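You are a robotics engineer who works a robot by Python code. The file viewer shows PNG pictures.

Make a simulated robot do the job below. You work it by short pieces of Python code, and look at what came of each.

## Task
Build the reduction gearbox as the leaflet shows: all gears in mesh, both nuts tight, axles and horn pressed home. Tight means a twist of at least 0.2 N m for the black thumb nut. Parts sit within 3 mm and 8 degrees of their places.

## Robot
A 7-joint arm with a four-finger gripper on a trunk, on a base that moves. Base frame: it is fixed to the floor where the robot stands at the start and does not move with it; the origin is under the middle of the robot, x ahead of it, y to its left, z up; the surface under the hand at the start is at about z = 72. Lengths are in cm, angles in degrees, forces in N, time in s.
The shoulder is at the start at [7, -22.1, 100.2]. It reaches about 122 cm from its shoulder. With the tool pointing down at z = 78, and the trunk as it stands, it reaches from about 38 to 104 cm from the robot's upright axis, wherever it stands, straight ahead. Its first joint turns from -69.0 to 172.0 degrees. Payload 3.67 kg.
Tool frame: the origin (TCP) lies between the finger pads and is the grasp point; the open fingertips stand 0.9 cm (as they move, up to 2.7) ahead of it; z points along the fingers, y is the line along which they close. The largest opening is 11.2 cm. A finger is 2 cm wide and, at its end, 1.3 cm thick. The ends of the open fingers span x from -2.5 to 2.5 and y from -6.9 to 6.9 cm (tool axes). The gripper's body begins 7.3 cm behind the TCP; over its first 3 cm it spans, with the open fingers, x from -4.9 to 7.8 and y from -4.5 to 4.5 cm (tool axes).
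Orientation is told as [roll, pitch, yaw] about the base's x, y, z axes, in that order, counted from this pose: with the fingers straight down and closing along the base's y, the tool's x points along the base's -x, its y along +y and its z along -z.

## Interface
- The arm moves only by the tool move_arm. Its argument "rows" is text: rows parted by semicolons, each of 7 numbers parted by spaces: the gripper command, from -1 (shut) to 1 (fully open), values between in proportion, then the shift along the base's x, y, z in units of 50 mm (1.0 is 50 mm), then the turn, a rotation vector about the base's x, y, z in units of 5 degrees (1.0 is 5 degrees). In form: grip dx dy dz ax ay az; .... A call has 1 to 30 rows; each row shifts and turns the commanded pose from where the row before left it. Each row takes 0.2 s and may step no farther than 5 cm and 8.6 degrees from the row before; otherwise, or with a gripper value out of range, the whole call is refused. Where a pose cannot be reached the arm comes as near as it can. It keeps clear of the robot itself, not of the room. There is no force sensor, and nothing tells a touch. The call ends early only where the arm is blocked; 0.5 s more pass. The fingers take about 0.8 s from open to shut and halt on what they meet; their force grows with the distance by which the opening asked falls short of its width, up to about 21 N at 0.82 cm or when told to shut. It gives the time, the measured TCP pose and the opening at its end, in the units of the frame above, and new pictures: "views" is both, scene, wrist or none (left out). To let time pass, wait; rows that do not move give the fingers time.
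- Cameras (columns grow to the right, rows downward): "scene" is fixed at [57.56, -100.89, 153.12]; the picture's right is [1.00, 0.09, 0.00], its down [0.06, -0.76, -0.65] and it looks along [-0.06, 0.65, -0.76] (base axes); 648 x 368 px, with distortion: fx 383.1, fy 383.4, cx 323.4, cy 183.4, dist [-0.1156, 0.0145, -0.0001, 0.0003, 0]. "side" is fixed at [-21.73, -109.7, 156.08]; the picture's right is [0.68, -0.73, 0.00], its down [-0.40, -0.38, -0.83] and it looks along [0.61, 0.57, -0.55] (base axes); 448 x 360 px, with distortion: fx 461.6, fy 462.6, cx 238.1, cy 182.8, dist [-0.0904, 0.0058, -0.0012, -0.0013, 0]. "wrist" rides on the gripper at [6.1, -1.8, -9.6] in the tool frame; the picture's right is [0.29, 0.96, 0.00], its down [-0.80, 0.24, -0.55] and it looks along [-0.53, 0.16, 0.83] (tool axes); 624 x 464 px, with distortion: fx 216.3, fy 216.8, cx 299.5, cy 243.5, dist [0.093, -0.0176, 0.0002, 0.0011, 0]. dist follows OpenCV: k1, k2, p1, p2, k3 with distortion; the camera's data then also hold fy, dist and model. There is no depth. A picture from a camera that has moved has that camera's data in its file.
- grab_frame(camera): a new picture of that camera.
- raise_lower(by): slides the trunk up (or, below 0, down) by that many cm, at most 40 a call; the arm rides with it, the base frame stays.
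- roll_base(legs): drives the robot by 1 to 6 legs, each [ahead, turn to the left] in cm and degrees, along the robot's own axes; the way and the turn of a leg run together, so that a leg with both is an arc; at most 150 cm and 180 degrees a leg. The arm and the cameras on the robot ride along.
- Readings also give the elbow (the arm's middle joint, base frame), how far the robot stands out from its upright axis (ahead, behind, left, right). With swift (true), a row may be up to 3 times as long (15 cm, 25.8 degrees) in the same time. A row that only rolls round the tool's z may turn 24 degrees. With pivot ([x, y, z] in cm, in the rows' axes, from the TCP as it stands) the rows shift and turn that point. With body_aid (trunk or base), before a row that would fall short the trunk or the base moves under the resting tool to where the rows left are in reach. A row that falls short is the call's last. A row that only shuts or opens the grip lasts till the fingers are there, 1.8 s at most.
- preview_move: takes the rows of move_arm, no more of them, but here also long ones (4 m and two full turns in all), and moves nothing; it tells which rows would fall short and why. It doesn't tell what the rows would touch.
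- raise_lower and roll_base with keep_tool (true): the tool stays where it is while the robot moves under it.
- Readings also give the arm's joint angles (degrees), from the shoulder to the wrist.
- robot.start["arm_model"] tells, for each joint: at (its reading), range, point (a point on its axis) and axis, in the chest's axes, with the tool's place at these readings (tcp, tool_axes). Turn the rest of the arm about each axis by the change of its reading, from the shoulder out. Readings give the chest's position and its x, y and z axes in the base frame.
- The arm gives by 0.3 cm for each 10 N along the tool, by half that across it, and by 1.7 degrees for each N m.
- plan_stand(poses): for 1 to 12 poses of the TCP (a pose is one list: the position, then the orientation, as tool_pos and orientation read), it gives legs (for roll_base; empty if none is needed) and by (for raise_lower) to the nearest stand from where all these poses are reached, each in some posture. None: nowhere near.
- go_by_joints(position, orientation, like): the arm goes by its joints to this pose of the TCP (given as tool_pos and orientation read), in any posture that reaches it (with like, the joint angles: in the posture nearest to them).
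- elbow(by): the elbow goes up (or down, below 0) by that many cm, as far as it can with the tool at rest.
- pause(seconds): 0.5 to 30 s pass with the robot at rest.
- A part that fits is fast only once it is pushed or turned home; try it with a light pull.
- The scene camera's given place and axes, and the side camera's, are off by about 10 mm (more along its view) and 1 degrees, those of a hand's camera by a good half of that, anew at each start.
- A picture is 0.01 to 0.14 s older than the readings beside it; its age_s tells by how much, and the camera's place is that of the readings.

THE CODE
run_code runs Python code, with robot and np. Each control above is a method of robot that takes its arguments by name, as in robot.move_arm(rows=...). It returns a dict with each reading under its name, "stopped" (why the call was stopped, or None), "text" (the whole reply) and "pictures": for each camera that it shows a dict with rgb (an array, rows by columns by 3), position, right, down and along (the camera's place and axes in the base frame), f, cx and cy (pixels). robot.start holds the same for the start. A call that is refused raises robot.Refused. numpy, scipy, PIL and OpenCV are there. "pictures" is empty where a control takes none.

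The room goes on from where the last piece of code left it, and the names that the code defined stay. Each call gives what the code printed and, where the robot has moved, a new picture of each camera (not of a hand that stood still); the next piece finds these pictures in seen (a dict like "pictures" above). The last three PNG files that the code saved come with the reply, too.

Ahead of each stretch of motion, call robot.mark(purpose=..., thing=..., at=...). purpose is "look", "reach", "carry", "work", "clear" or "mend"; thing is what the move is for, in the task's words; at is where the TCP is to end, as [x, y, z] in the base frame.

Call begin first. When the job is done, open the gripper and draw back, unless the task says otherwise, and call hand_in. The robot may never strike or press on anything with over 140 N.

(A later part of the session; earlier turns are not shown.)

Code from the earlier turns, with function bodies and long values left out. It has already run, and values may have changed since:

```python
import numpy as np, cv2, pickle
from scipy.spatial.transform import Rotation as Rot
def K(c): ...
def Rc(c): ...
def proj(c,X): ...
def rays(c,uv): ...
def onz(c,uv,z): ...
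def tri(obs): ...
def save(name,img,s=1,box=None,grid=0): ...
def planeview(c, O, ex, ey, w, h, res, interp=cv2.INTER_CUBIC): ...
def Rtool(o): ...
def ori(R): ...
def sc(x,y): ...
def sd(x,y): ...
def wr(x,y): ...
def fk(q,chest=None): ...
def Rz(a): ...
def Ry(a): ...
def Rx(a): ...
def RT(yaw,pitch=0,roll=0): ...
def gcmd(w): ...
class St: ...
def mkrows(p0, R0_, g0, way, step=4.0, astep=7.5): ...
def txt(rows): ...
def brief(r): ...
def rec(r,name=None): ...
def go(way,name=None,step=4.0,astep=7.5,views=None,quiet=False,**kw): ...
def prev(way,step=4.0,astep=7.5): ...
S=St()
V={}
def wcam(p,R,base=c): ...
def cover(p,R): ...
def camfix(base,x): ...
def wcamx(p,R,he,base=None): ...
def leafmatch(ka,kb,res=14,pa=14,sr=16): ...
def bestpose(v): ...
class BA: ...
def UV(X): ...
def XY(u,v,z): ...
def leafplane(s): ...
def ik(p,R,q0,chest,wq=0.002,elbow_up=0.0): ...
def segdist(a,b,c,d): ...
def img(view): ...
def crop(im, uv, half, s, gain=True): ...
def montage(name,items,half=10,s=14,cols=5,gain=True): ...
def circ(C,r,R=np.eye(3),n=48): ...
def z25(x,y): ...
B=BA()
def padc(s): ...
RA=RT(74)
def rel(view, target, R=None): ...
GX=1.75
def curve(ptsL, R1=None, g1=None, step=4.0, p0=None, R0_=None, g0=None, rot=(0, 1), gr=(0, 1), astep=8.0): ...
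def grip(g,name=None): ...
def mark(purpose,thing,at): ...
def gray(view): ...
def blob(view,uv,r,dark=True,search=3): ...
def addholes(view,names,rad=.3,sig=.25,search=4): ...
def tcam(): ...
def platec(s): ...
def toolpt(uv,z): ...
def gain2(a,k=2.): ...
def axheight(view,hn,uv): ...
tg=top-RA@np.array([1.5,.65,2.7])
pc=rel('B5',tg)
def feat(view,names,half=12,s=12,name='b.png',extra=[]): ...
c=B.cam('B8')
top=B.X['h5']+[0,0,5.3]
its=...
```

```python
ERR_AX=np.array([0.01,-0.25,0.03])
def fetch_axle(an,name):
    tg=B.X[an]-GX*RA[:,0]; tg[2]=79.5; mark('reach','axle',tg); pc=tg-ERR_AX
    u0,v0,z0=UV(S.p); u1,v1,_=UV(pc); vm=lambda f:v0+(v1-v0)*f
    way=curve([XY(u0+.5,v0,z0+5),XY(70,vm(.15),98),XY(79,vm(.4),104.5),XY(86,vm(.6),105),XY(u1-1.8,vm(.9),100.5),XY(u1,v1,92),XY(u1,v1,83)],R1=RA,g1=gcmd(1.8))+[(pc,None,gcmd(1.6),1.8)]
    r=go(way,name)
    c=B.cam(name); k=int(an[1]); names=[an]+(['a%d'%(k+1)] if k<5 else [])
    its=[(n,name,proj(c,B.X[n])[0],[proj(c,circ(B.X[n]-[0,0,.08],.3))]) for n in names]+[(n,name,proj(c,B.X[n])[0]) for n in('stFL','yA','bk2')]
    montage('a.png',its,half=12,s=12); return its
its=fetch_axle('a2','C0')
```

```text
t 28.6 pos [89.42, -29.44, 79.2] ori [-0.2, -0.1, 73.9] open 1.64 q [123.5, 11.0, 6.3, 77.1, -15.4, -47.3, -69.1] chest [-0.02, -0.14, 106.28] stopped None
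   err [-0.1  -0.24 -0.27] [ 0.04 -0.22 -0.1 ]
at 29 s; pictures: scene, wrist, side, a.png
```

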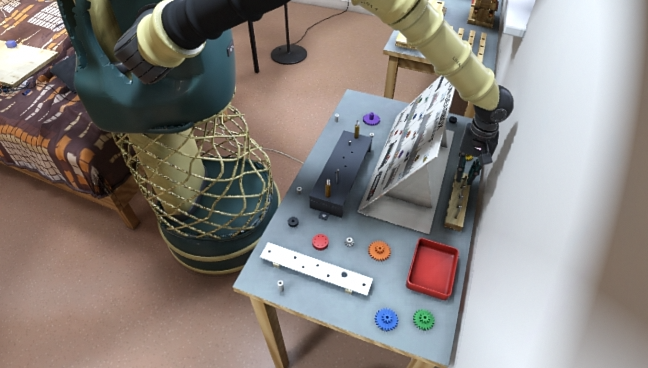

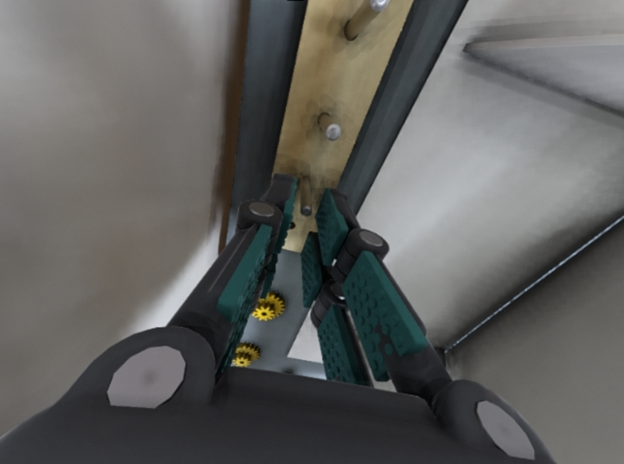

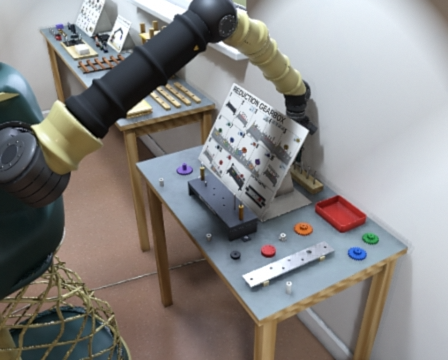

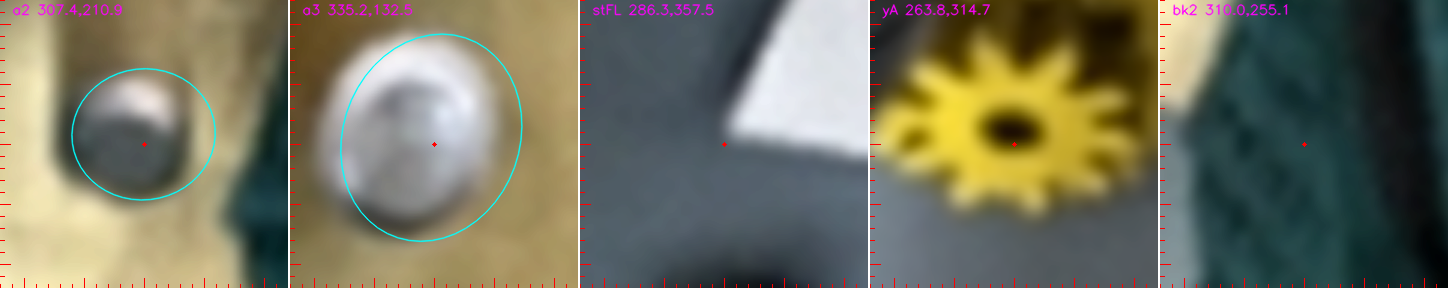

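```python
B.add('stFL','C0',its[2][2]+[.1,-.8],.4); B.add('yA','C0',its[3][2]+[-.3,-1.1],.4); B.solve(verbose=False)
def axtool(view,uv,ztop=None):
    ztop=B.X['a3'][2] if ztop is None else ztop
    c=B.cam(view); p,R=B.pose(view); X=onz(c,uv,ztop)[0]; return X,R.T@(X-p)
X2,t2=axtool('C0',its[0][2]+[-1.65,.4]); X3,t3=axtool('C0',its[1][2]+[-2.5,.3])
print(t2.round(2),t3.round(2),UV(X2-B.X['a2']).round(2),UV(X3-B.X['a3']).round(2),B.dv['C0'].round(2),B.pose('C0')[0]-S.p)
```

```text
[ 1.67 -0.11  0.56] [ 5.25 -0.13  0.55] [0.07 0.06 0.05] [0.08 0.06 0.  ] [-0.    0.02  0.02  0.03 -0.   -0.  ] [-0.0386772  -0.2641442  -0.12223569]
at 29 s; pictures: none, as the robot has not moved
```

```python
def take_axle(t,name):
    d=RA@np.array([t[0]-GX,t[1],0])
    if np.linalg.norm(d)>.06: go([(S.p+d,None,None),(None,None,None)],quiet=True)
    return grip(-1,name)
ERR_PL=np.array([0.05,-0.19,-0.03])
def carry_axle(hn,ztop,name,hover=.9):
    tip=np.array([GX,-.02,ztop+6.3]); tg=B.X[hn]-RA@tip; mark('carry','axle',tg); pc=tg+[0,0,hover]-ERR_PL
    u0,v0,z0=UV(S.p); u1,v1,z1=UV(pc); vm=lambda f:v0+(v1-v0)*f; p1=S.p+[0,0,2.8]
    way=[(p1,None,None,1.4)]+curve([XY(u0,v0,94),XY(u0-1.8,vm(.1),102.5),XY(87.5,vm(.25),108.5),XY(81,vm(.45),108.7),XY(72,vm(.75),103.5),XY(u1+1.5,vm(.97),95),XY(u1,v1,z1+2.4)],p0=p1)+[(pc,None,None,1.2)]
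    r=go(way,name)
    c=B.cam(name); tc=tcam(); p,R=B.pose(name)
    hc=proj(c,B.X[hn])[0]; tcn=proj(tc,tip-[0,0,.1])[0]
    montage('a.png',[('raw',name,tcn),('pred',name,tcn,[proj(c,circ(B.X[hn],.31)),proj(tc,circ(tip-[0,0,.1],.3))])],half=12,s=25)
    print('hole pred',hc.round(1),'tip pred',tcn.round(1)); return tip,hc,tcn
r=take_axle(t2,'C1')
assert .5<r['opening']<.7
tip,hc,tcn=carry_axle('h4',t2[2],'C2')
its=feat('C2',['sp3','cR1','cR2','studR','motor'])
```

```text
t 30.0 pos [89.54, -29.31, 79.33] ori [-0.1, -0.2, 73.9] open 0.62 q [123.3, 11.0, 6.4, 76.7, -15.3, -47.5, -69.1] chest [0.01, -0.16, 106.28] stopped None
t 34.7 pos [54.91, -30.11, 84.89] ori [-0.1, -0.1, 73.9] open 0.62 q [153.3, 12.2, -4.2, 130.6, -23.2, -23.1, -61.7] chest [-0.04, -0.16, 106.23] stopped None
   err [-0.04 -0.31 -0.05] [ 0.07 -0.12 -0.1 ]
hole pred [303.7 170.5] tip pred [305.4 172.5]
at 35 s; pictures: scene, wrist, side, a.png, b.png
```

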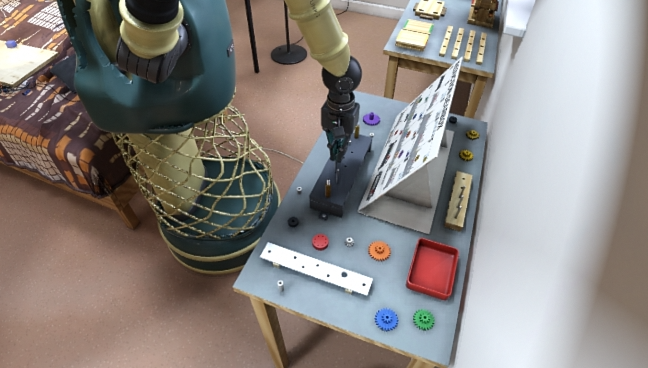

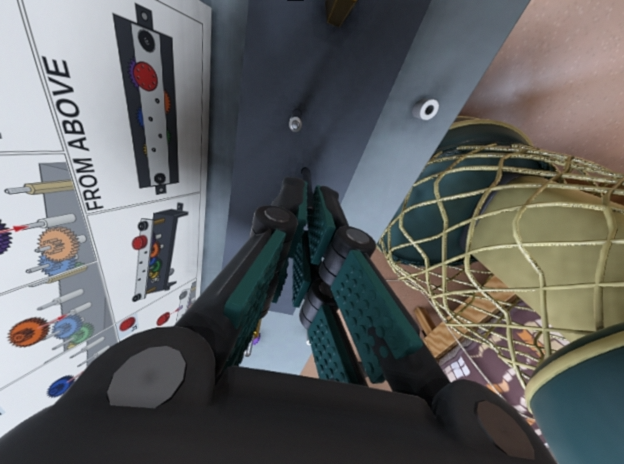

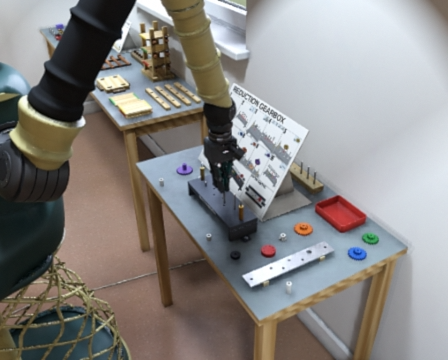

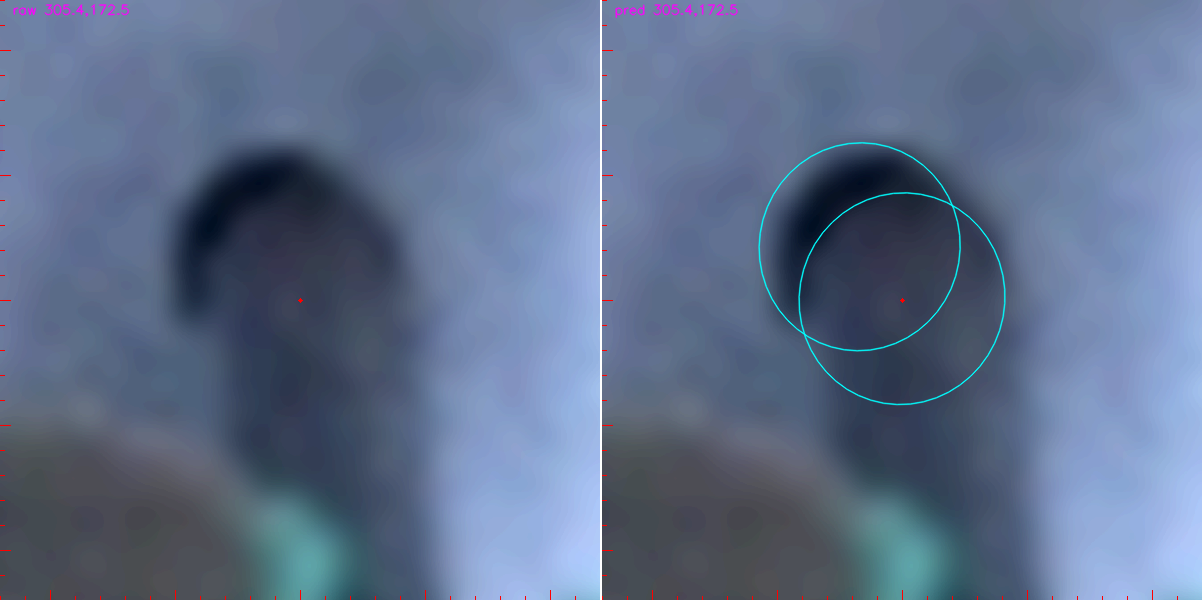

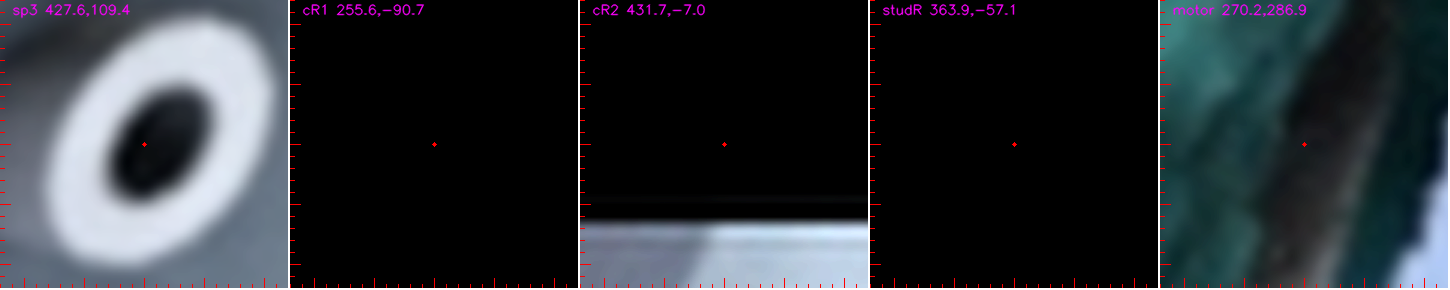

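```python
def insert_axle(view,hn,huv,tuv,tip,name):
    c=B.cam(view); p,R=B.pose(view); t=toolpt(tuv,tip[2]-.1); h=onz(c,huv,B.par['zp'])[0]; d=h-(p+R@t); d[2]+=.1
    print('tip',t.round(2),'d',d.round(2)); mark('work','axle',p+d-[0,0,1.1]); p0=S.p+d
    r=go([(p0+[0,0,.35],None,None,.6),(p0+[0,0,-.3],None,None,.25),(p0+[0,0,-1.9],None,None,.4)],name)
    pz=B.pose(name)[0]; print('give',(pz-S.p-(p-V[view]['cp'])).round(2),'tip depth if no slip',round(B.par['zp']-(pz[2]-tip[2]),2))
    return p0
p0=insert_axle('C2','h4',(304.2,170.6),(305.8,172.3),tip,'C3')
r=go([(S.p+[0,0,.55+.25],None,None,.4)],'C4')
print('pull give',(B.pose('C4')[0]-S.p-(B.pose('C2')[0]-V['C2']['cp'])).round(2),'rise',(B.pose('C4')[0]-B.pose('C3')[0]).round(2))
save('a.png',gain2(np.hstack([img(k)[160:220,285:330] for k in('C2','C3','C4')]),2.5),11)
```

```text
tip [1.77 0.   6.76] d [ 0.1   0.18 -0.93]
t 36.8 pos [55.0, -29.84, 82.44] ori [0.0, 0.4, 73.6] open 0.62 q [150.1, 11.2, -4.1, 130.3, -23.4, -20.5, -60.9] chest [0.03, 0.0, 106.11] stopped None
   err [-0.05 -0.22  0.33] [-0.38  0.11 -0.4 ]
give [0.09 0.16 0.35] tip depth if no slip 1.55
t 37.4 pos [55.0, -29.86, 82.45] ori [0.2, -0.2, 73.8] open 0.62 q [150.4, 11.9, -4.1, 130.4, -23.4, -20.6, -61.2] chest [0.06, -0.19, 106.07] stopped None
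   err [-0.05 -0.24 -0.46] [ 0.25  0.14 -0.2 ]
pull give [ 0.08  0.06 -0.45] rise [-0.02 -0.1   0.01]
at 37 s; pictures: scene, wrist, side, a.png
```

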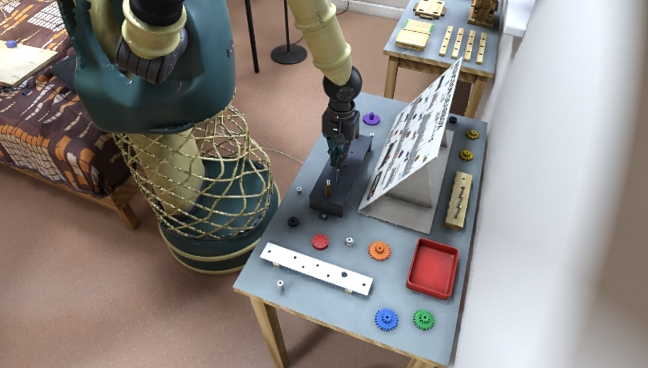

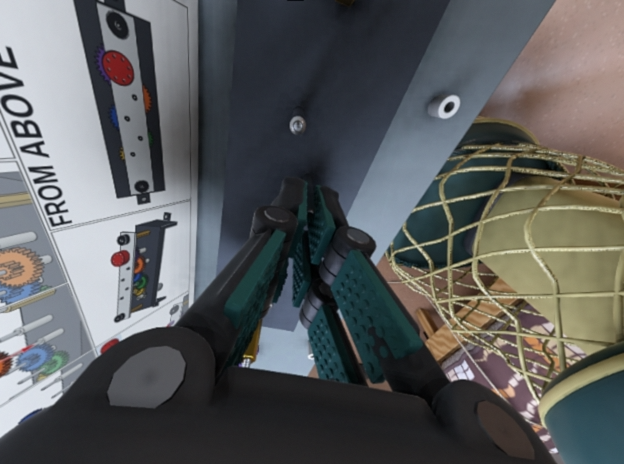

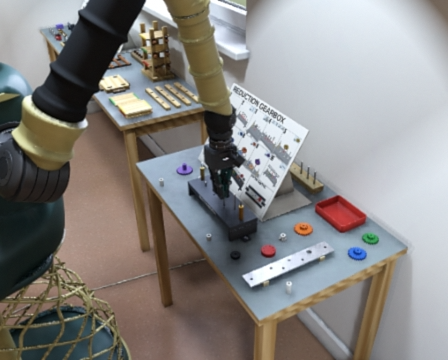

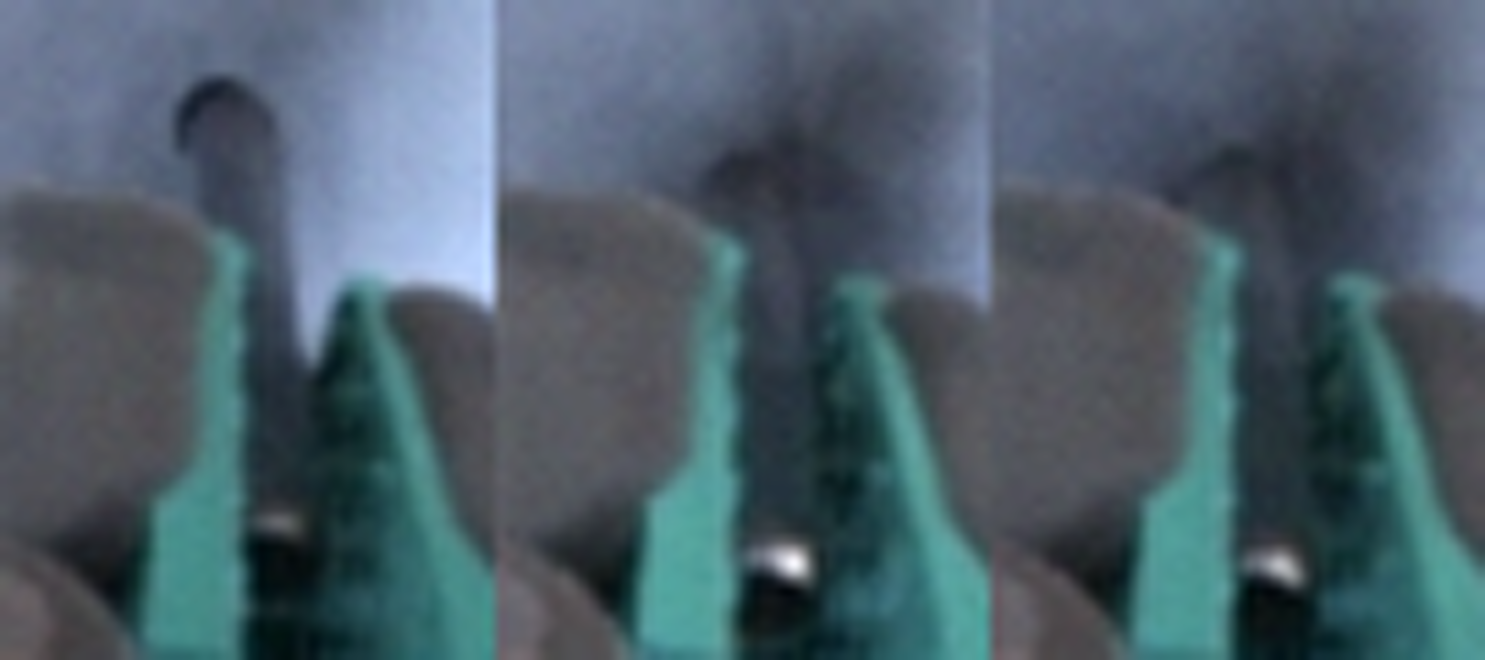

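```python
def release_axle(hn,name,unload):
    p0=S.p.copy(); mark('clear','axle',p0+[0,0,4])
    r=go([(p0+[0,0,unload],None,gcmd(1.7)),(None,None,None),(p0+[0,0,unload+3.4],None,None,1.7)],name)
    c=B.cam(name); its=[]
    for k in range(int(hn[1]),min(int(hn[1])+2,6)):
        top=B.X['h%d'%k]+[0,0,5.35]; its.append(('t%d'%k,name,proj(c,top)[0],[proj(c,circ(top-[0,0,.1],.3)),proj(c,circ(B.X['h%d'%k],.3))]))
    its+=[(n,name,proj(c,B.X[n])[0]) for n in ['sp3','sp1','purple']+['h%d'%k for k in range(1,int(hn[1]))]]
    montage('a.png',its,half=12,s=12); return its
its=release_axle('h4','C5',-.3)
```

```text
t 38.6 pos [55.07, -29.93, 86.0] ori [0.1, 0.0, 73.8] open 1.68 q [154.2, 11.8, -3.8, 130.3, -22.4, -24.5, -61.9] chest [-0.04, -0.06, 106.23] stopped None
   err [ 0.02 -0.31 -0.01] [ 0.03  0.1  -0.2 ]
at 39 s; pictures: scene, wrist, side, a.png
```

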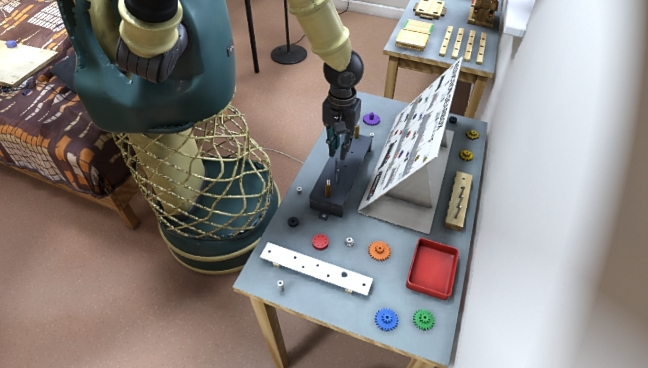

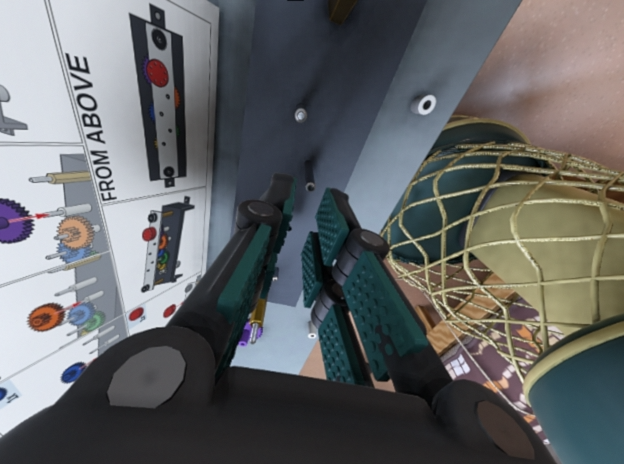

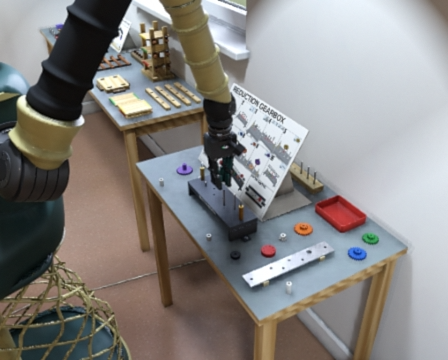

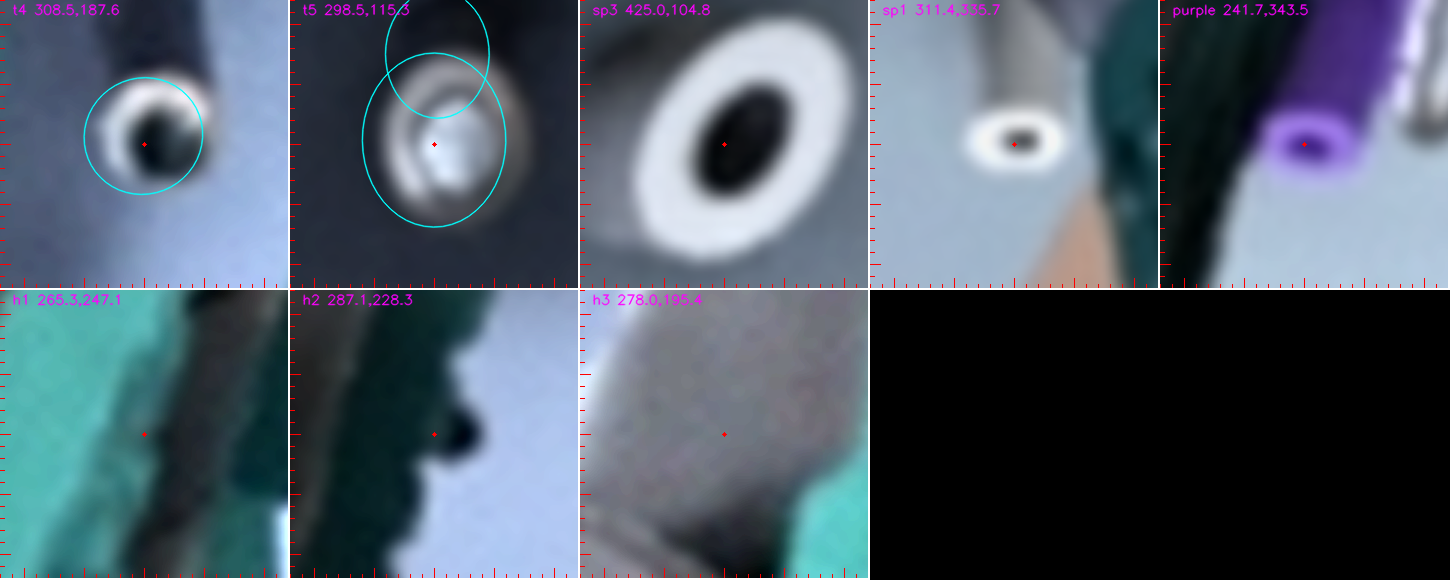

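```python
def addo(its,offs,sig=.35):
    for it,o in zip(its,offs):
        if o is not None: B.add(it[0],it[1],np.array(it[2])+o,sig)
B.X['t5']=B.X['h5']+[0,0,5.35]; B.X['t4']=B.X['h4']+[0,0,5.35]
addo(its,[(1.4,0),(1.7,0),(1.5,-.4),(.5,-.3),(.4,.3),None,(1.1,0)])
B.add('t5','B5',(310.3,188.0),.35); B.add('t5','B8',(310.5,184.7),.35)
def axc(s): return np.concatenate([(s.X['t%d'%k][:2]-s.X['h%d'%k][:2])/.03 for k in range(1,6) if 't%d'%k in s.X])
B.extra.append(axc); B.solve(verbose=False); print([(k,round(B.X[k][2]-B.par['zp'],2)) for k in('t4','t5')])
SH=(X3-B.X['a3'])*[1,1,0]
ERR_AX=np.array([-0.02,-0.26,-0.05])-SH
its=fetch_axle('a3','D0')
```

```text
[('t4', np.float64(5.36)), ('t5', np.float64(5.34))]
t 43.0 pos [88.78, -32.86, 79.48] ori [0.0, -0.3, 73.7] open 1.59 q [124.0, 13.8, 5.9, 77.7, -17.1, -47.2, -70.1] chest [-0.02, -0.08, 106.26] stopped None
   err [ 0.13 -0.26 -0.07] [ 0.29 -0.08 -0.3 ]
at 43 s; pictures: scene, wrist, side, a.png
```

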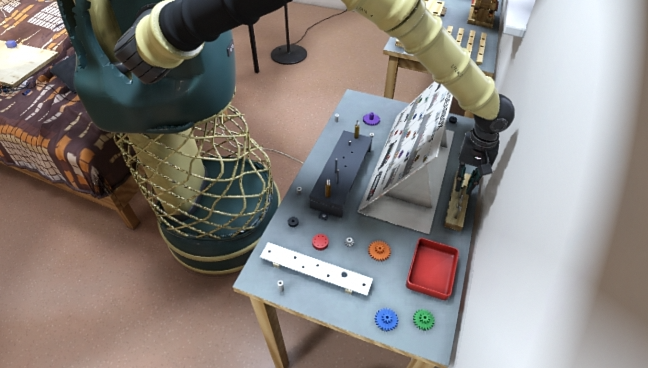

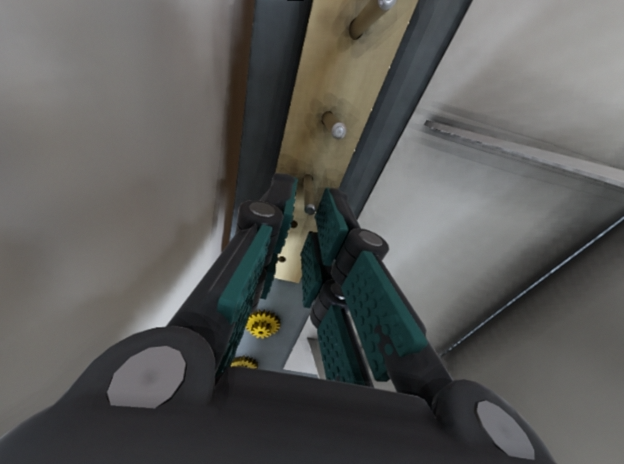

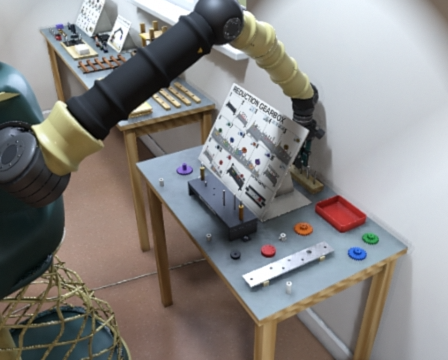

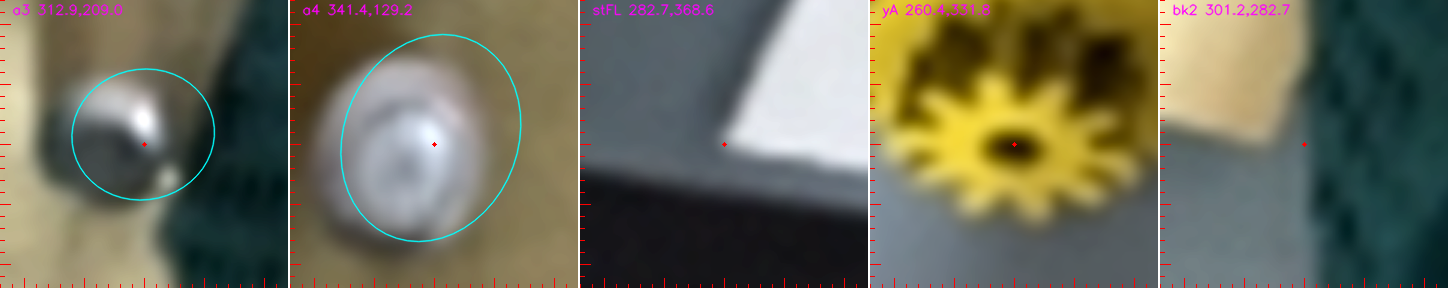

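```python
addo(its,[None,None,(0,.4),(-.1,.3)]); B.solve(verbose=False)
X2,t2=axtool('D0',its[0][2]+[-3.0,.6],78.75); X3,t3=axtool('D0',its[1][2]+[-2.9,1.5],78.75)
print(t2.round(2),t3.round(2),UV(X2-B.X['a3']).round(2),UV(X3-B.X['a4']).round(2))
r=take_axle(t2,'D1'); assert .5<r['opening']<.7
ERR_PL=np.array([0.0,-0.28,-0.03])
tip,hc,tcn=carry_axle('h3',t2[2],'D2')
its=feat('D2',['sp3','t4','t5'])
```

```text
[1.75 0.08 0.71] [5.37 0.09 0.69] [ 0.13  0.07 -0.03] [ 0.09  0.07 -0.01]
t 44.1 pos [88.73, -33.0, 79.38] ori [-0.2, -0.2, 74.2] open 0.57 q [124.1, 13.9, 6.0, 77.8, -17.3, -47.3, -70.5] chest [-0.01, -0.06, 106.26] stopped None
t 48.8 pos [57.42, -27.3, 85.03] ori [-0.3, -0.2, 74.2] open 0.57 q [151.6, 10.5, -0.6, 127.8, -21.4, -24.6, -60.2] chest [-0.05, -0.07, 106.19] stopped None
   err [ 0.03 -0.27 -0.05] [ 0.11 -0.34  0.2 ]
hole pred [306.7 166.5] tip pred [305.4 171.9]
at 49 s; pictures: scene, wrist, side, a.png, b.png
```

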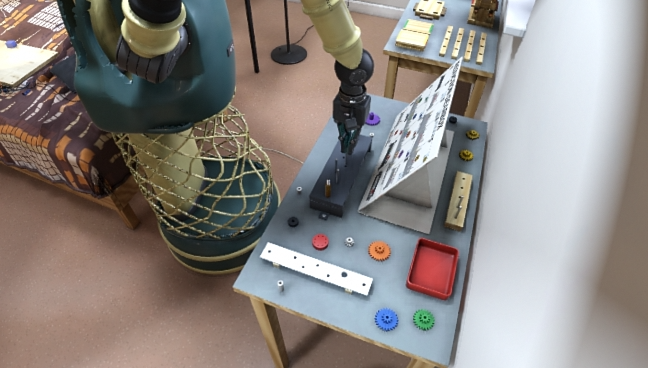

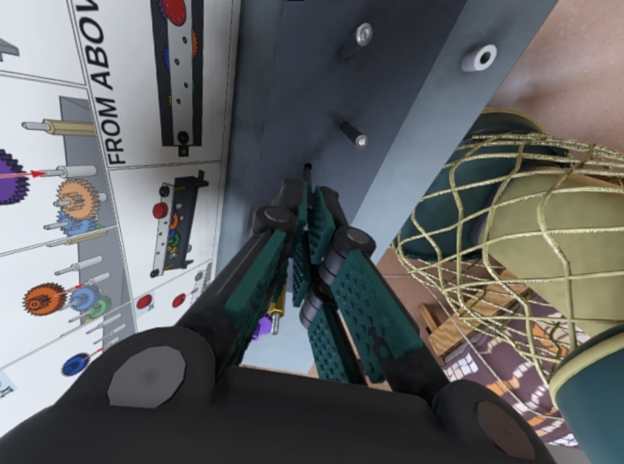

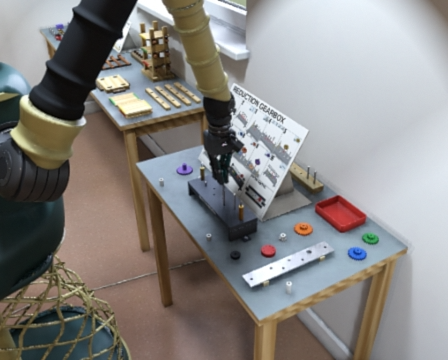

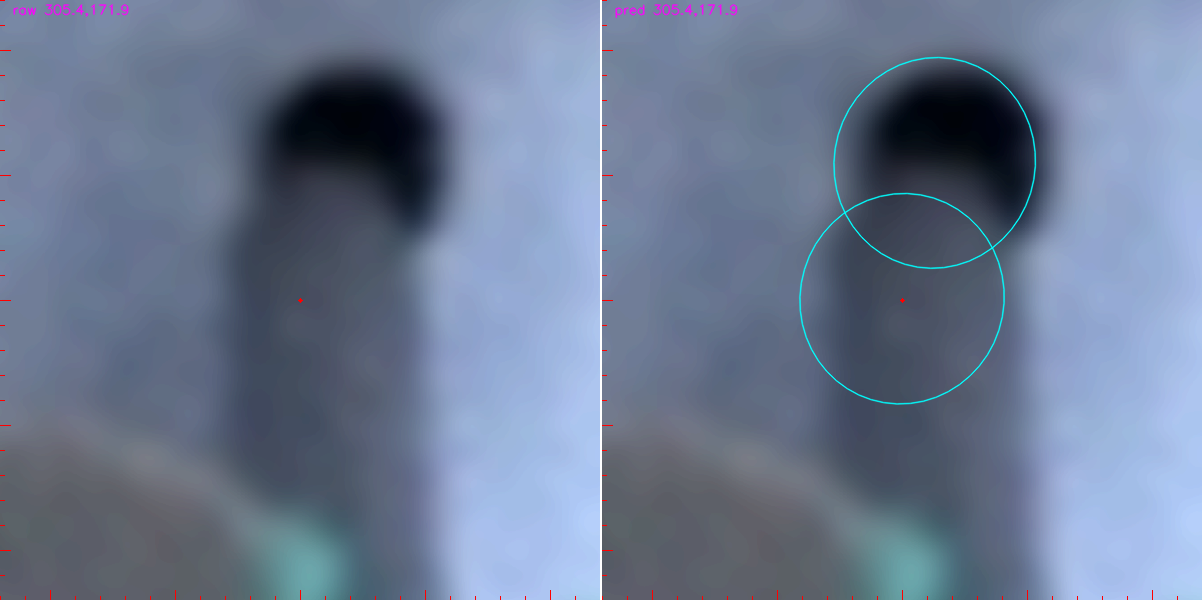

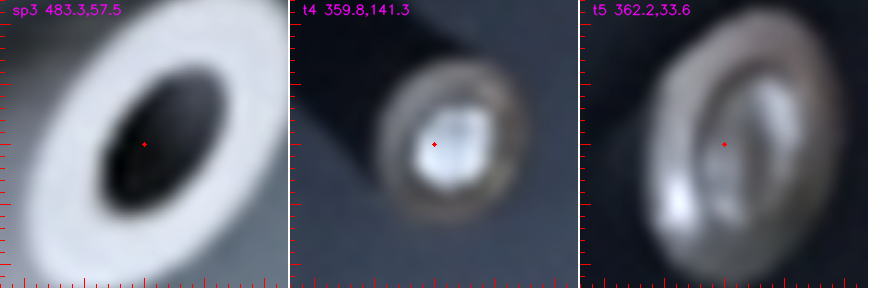

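```python
addo(its,[(1.7,-.4),(1.6,.3),(1.8,.3)],.45); B.add('h3','D2',(307.5,166.6),.3); B.solve(verbose=False)
def seat(view,hn,huv,tuv,tip,n):
    insert_axle(view,hn,huv,tuv,tip,n+'a')
    r=go([(S.p+[0,0,.65],None,None,.35)],n+'b')
    print('pull give',(B.pose(n+'b')[0]-S.p-(B.pose(view)[0]-V[view]['cp'])).round(2),'rise',(B.pose(n+'b')[0]-B.pose(n+'a')[0]).round(2))
    save('c.png',gain2(np.hstack([img(k)[160:220,285:330] for k in(view,n+'a',n+'b')]),2.5),9)
    return (B.pose(n+'b')[0]-B.pose(n+'a')[0])[2]
rise=seat('D2','h3',(307.5,166.6),(306.2,170.9),tip,'D3')
if rise<.15: its=release_axle('h3','D5',-.2)
```

```text
tip [1.84 0.01 6.91] d [-0.12 -0.03 -0.9 ]
t 50.7 pos [57.43, -27.35, 82.65] ori [-0.1, 0.4, 74.2] open 0.57 q [148.7, 9.7, -1.1, 127.9, -21.9, -21.8, -59.6] chest [-0.07, -0.02, 106.2] stopped None
   err [ 0.16 -0.29  0.37] [-0.41  0.01  0.2 ]
give [-0.06 -0.06  0.38] tip depth if no slip 1.51
t 51.3 pos [57.42, -27.38, 82.67] ori [0.0, -0.3, 74.2] open 0.57 q [149.0, 10.3, -1.0, 128.0, -21.9, -21.8, -59.9] chest [-0.01, -0.03, 106.12] stopped None
   err [ 0.15 -0.32 -0.26] [ 0.29 -0.08  0.2 ]
pull give [-0.05 -0.04 -0.23] rise [0.01 0.02 0.03]
t 52.5 pos [57.25, -27.33, 86.2] ori [-0.2, 0.0, 74.3] open 1.66 q [153.0, 10.2, -1.0, 128.1, -20.5, -25.6, -61.1] chest [-0.06, -0.03, 106.13] stopped None
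   err [-0.02 -0.27  0.07] [-0.05 -0.19  0.3 ]
at 52 s; pictures: scene, wrist, side, c.png, a.png
```

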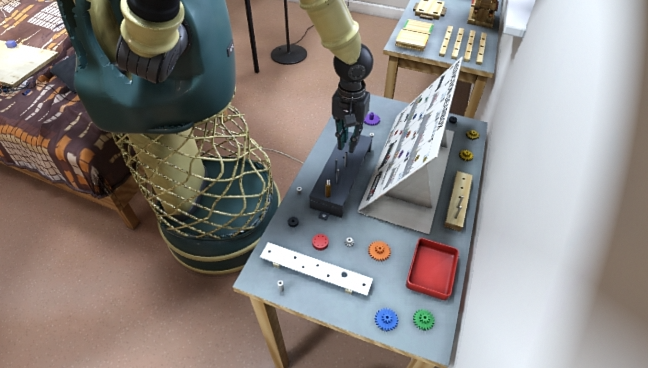

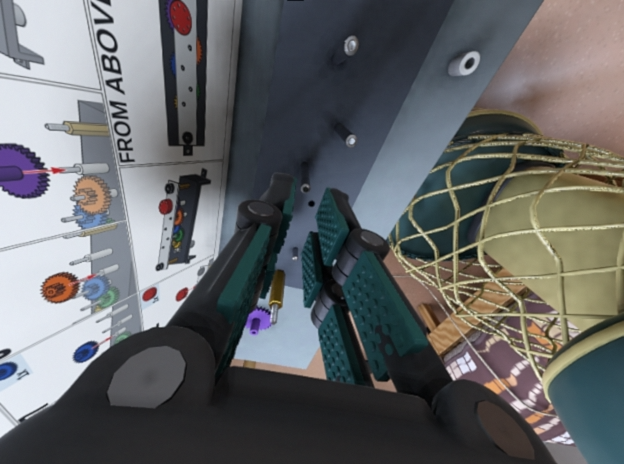

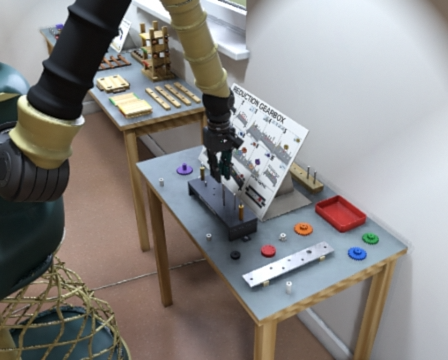

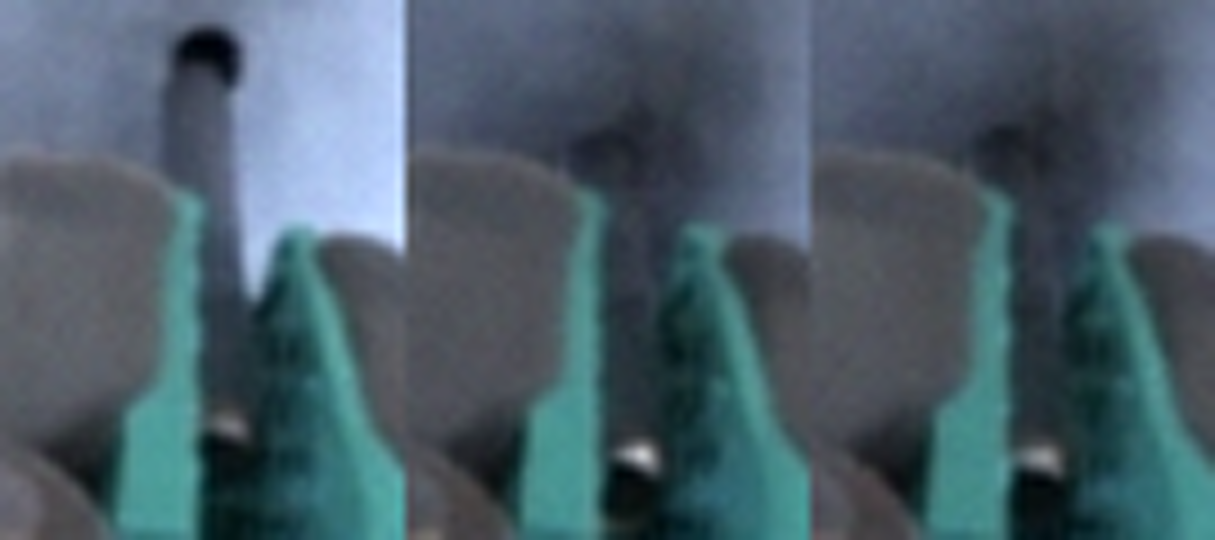

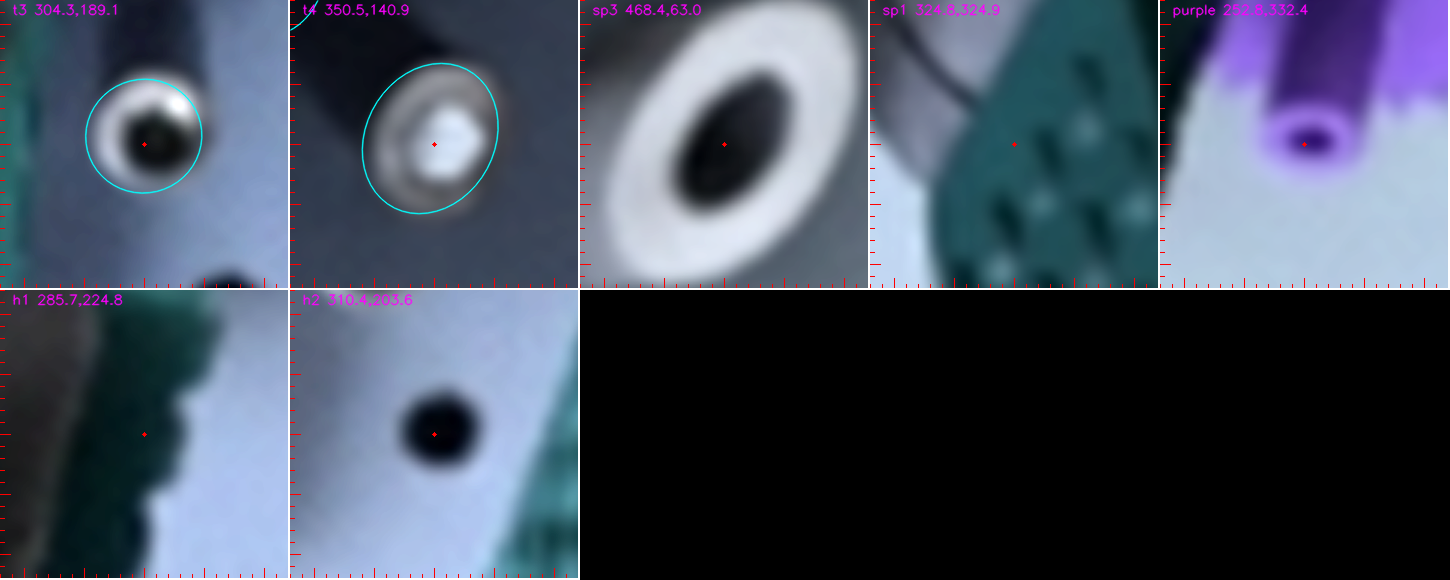

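```python
B.X['t3']=B.X['h3']+[0,0,5.35]
addo(its,[(1.05,-.1),(1.1,0),(.75,-.2),None,(.6,-.3),None,(.55,-.45)]); B.solve(verbose=False); print([(k,round(B.X[k][2]-B.par['zp'],2)) for k in('t3','t4','t5')])
SH=(X3-B.X['a4'])*[1,1,0]
ERR_AX=np.array([0.04,-0.26,-0.08])-SH
its=fetch_axle('a4','E0')
```

```text
[('t3', np.float64(5.37)), ('t4', np.float64(5.38)), ('t5', np.float64(5.32))]
t 56.7 pos [87.76, -36.32, 79.48] ori [-0.1, -0.1, 74.3] open 1.61 q [124.8, 16.3, 4.9, 78.6, -18.2, -46.9, -72.3] chest [-0.04, -0.03, 106.12] stopped None
   err [ 0.13 -0.25 -0.1 ] [ 0.07 -0.12  0.3 ]
at 57 s; pictures: scene, wrist, side, a.png
```

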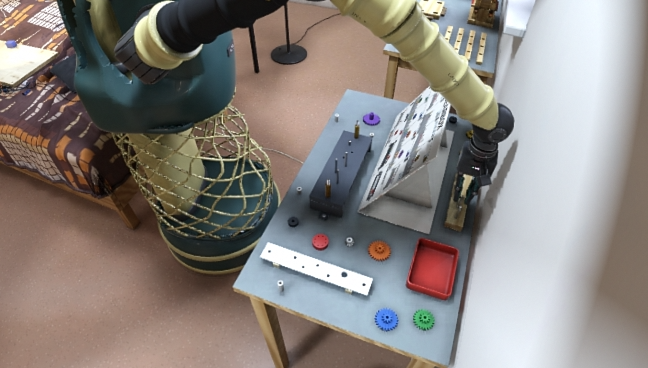

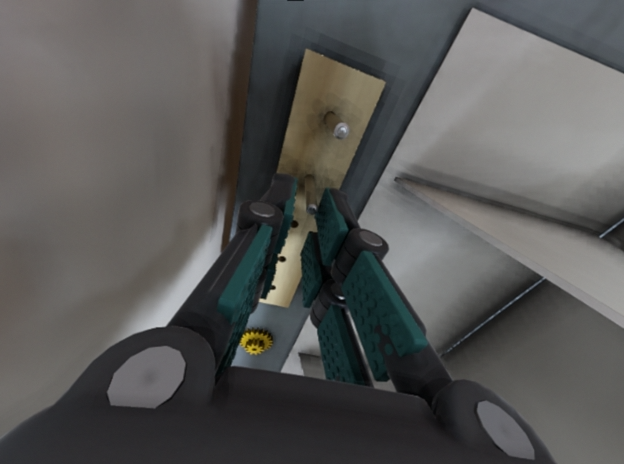

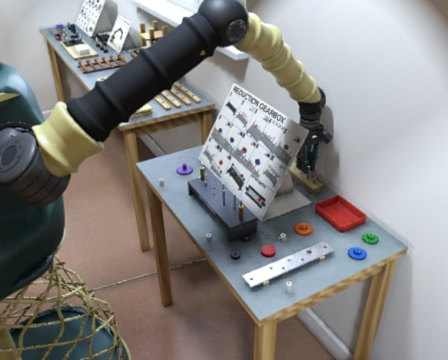

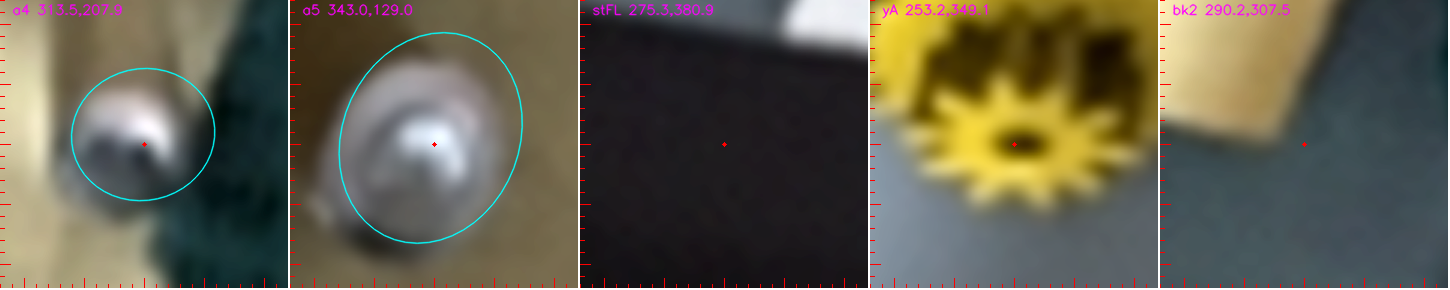

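```python
addo(its,[None,None,None,(.6,-.05)]); B.solve(verbose=False)
X2,t2=axtool('E0',its[0][2]+[-1.9,1.6],78.75); X3,t3=axtool('E0',its[1][2]+[-1.7,2.0],78.75)
print(t2.round(2),t3.round(2),UV(X2-B.X['a4']).round(2),UV(X3-B.X['a5']).round(2))
r=take_axle(t2,'E1'); assert .5<r['opening']<.7
ERR_PL=np.array([0.02,-0.28,-0.03])
tip,hc,tcn=carry_axle('h2',t2[2],'E2')
its=feat('E2',['t3','t4','purple','sp1','motor'])
```

```text
[1.79 0.16 0.69] [5.4  0.19 0.68] [ 0.09  0.13 -0.01] [ 0.04  0.1  -0.13]
t 57.8 pos [87.59, -36.37, 79.53] ori [-0.1, -0.1, 74.3] open 0.58 q [125.1, 16.3, 4.8, 78.9, -18.2, -46.8, -72.3] chest [-0.03, -0.03, 106.12] stopped None
t 62.5 pos [56.67, -24.02, 85.01] ori [-0.2, -0.1, 74.3] open 0.58 q [151.5, 7.7, 1.9, 129.3, -19.7, -23.2, -58.0] chest [-0.03, -0.05, 106.21] stopped None
   err [ 0.05 -0.3  -0.06] [ 0.04 -0.22  0.3 ]
hole pred [306.1 168.6] tip pred [305.4 172. ]
at 63 s; pictures: scene, wrist, side, a.png, b.png
```

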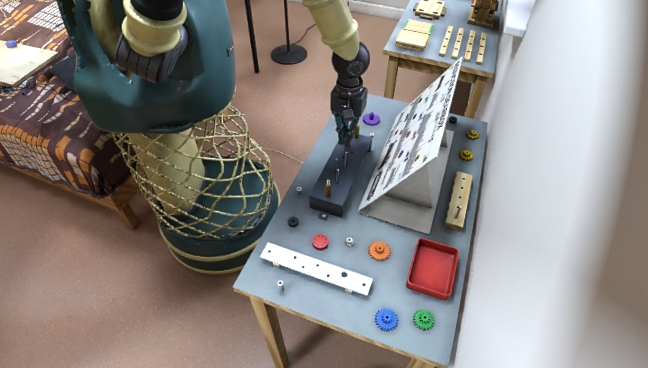

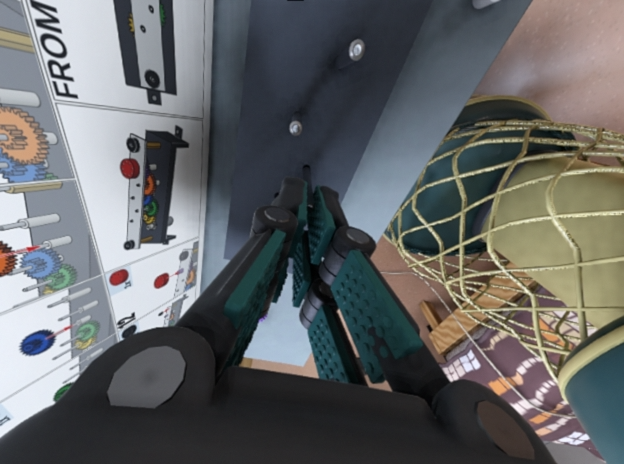

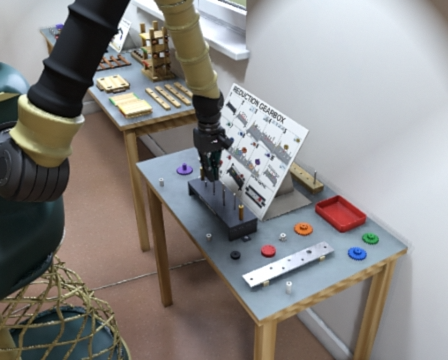

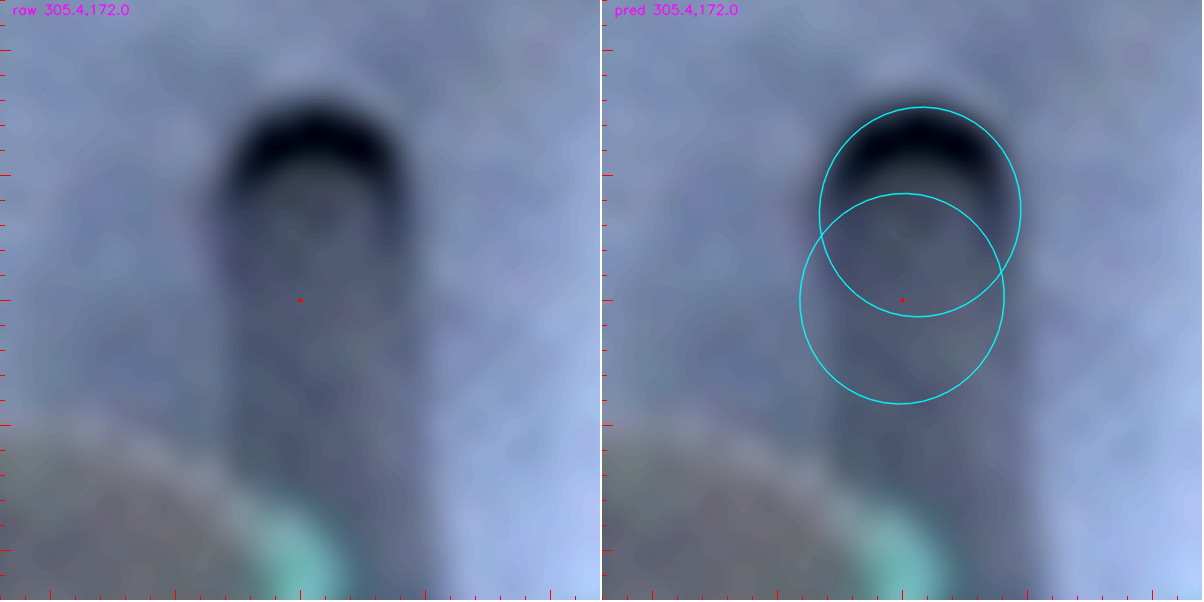

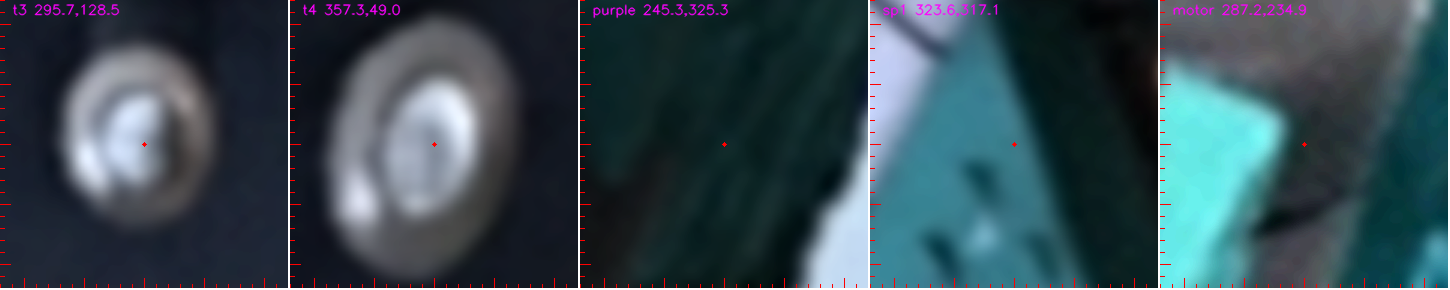

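```python
addo(its,[(-.5,-.4),(-.5,.1)],.45); B.add('h2','E2',(306.0,168.1),.3); B.solve(verbose=False)
rise=seat('E2','h2',(306.0,168.1),(306.0,170.9),tip,'E3')
if rise<.15: its=release_axle('h2','E5',-.2)
```

```text
tip [ 1.84 -0.    6.89] d [-0.02  0.07 -0.85]
t 64.5 pos [56.67, -23.92, 82.73] ori [-0.1, 0.3, 74.1] open 0.58 q [148.8, 6.8, 1.7, 129.0, -20.0, -21.0, -57.4] chest [-0.06, -0.01, 106.22] stopped None
   err [ 0.07 -0.27  0.42] [-0.32 -0.01  0.1 ]
give [0.04 0.03 0.49] tip depth if no slip 1.4
t 65.0 pos [56.67, -23.94, 82.75] ori [0.1, -0.1, 74.0] open 0.58 q [148.9, 7.3, 1.7, 129.1, -20.0, -21.0, -57.5] chest [0.01, -0.06, 106.17] stopped None
   err [ 0.07 -0.29 -0.21] [0.12 0.07 0.  ]
pull give [ 0.04 -0.01 -0.12] rise [ 0.   -0.04  0.04]
t 66.3 pos [56.68, -24.06, 86.13] ori [0.1, -0.2, 74.1] open 1.68 q [152.8, 7.6, 1.8, 129.1, -18.1, -24.8, -59.4] chest [0.01, -0.07, 106.18] stopped None
   err [ 0.08 -0.41 -0.03] [0.22 0.04 0.1 ]
at 66 s; pictures: scene, wrist, side, c.png, a.png
```

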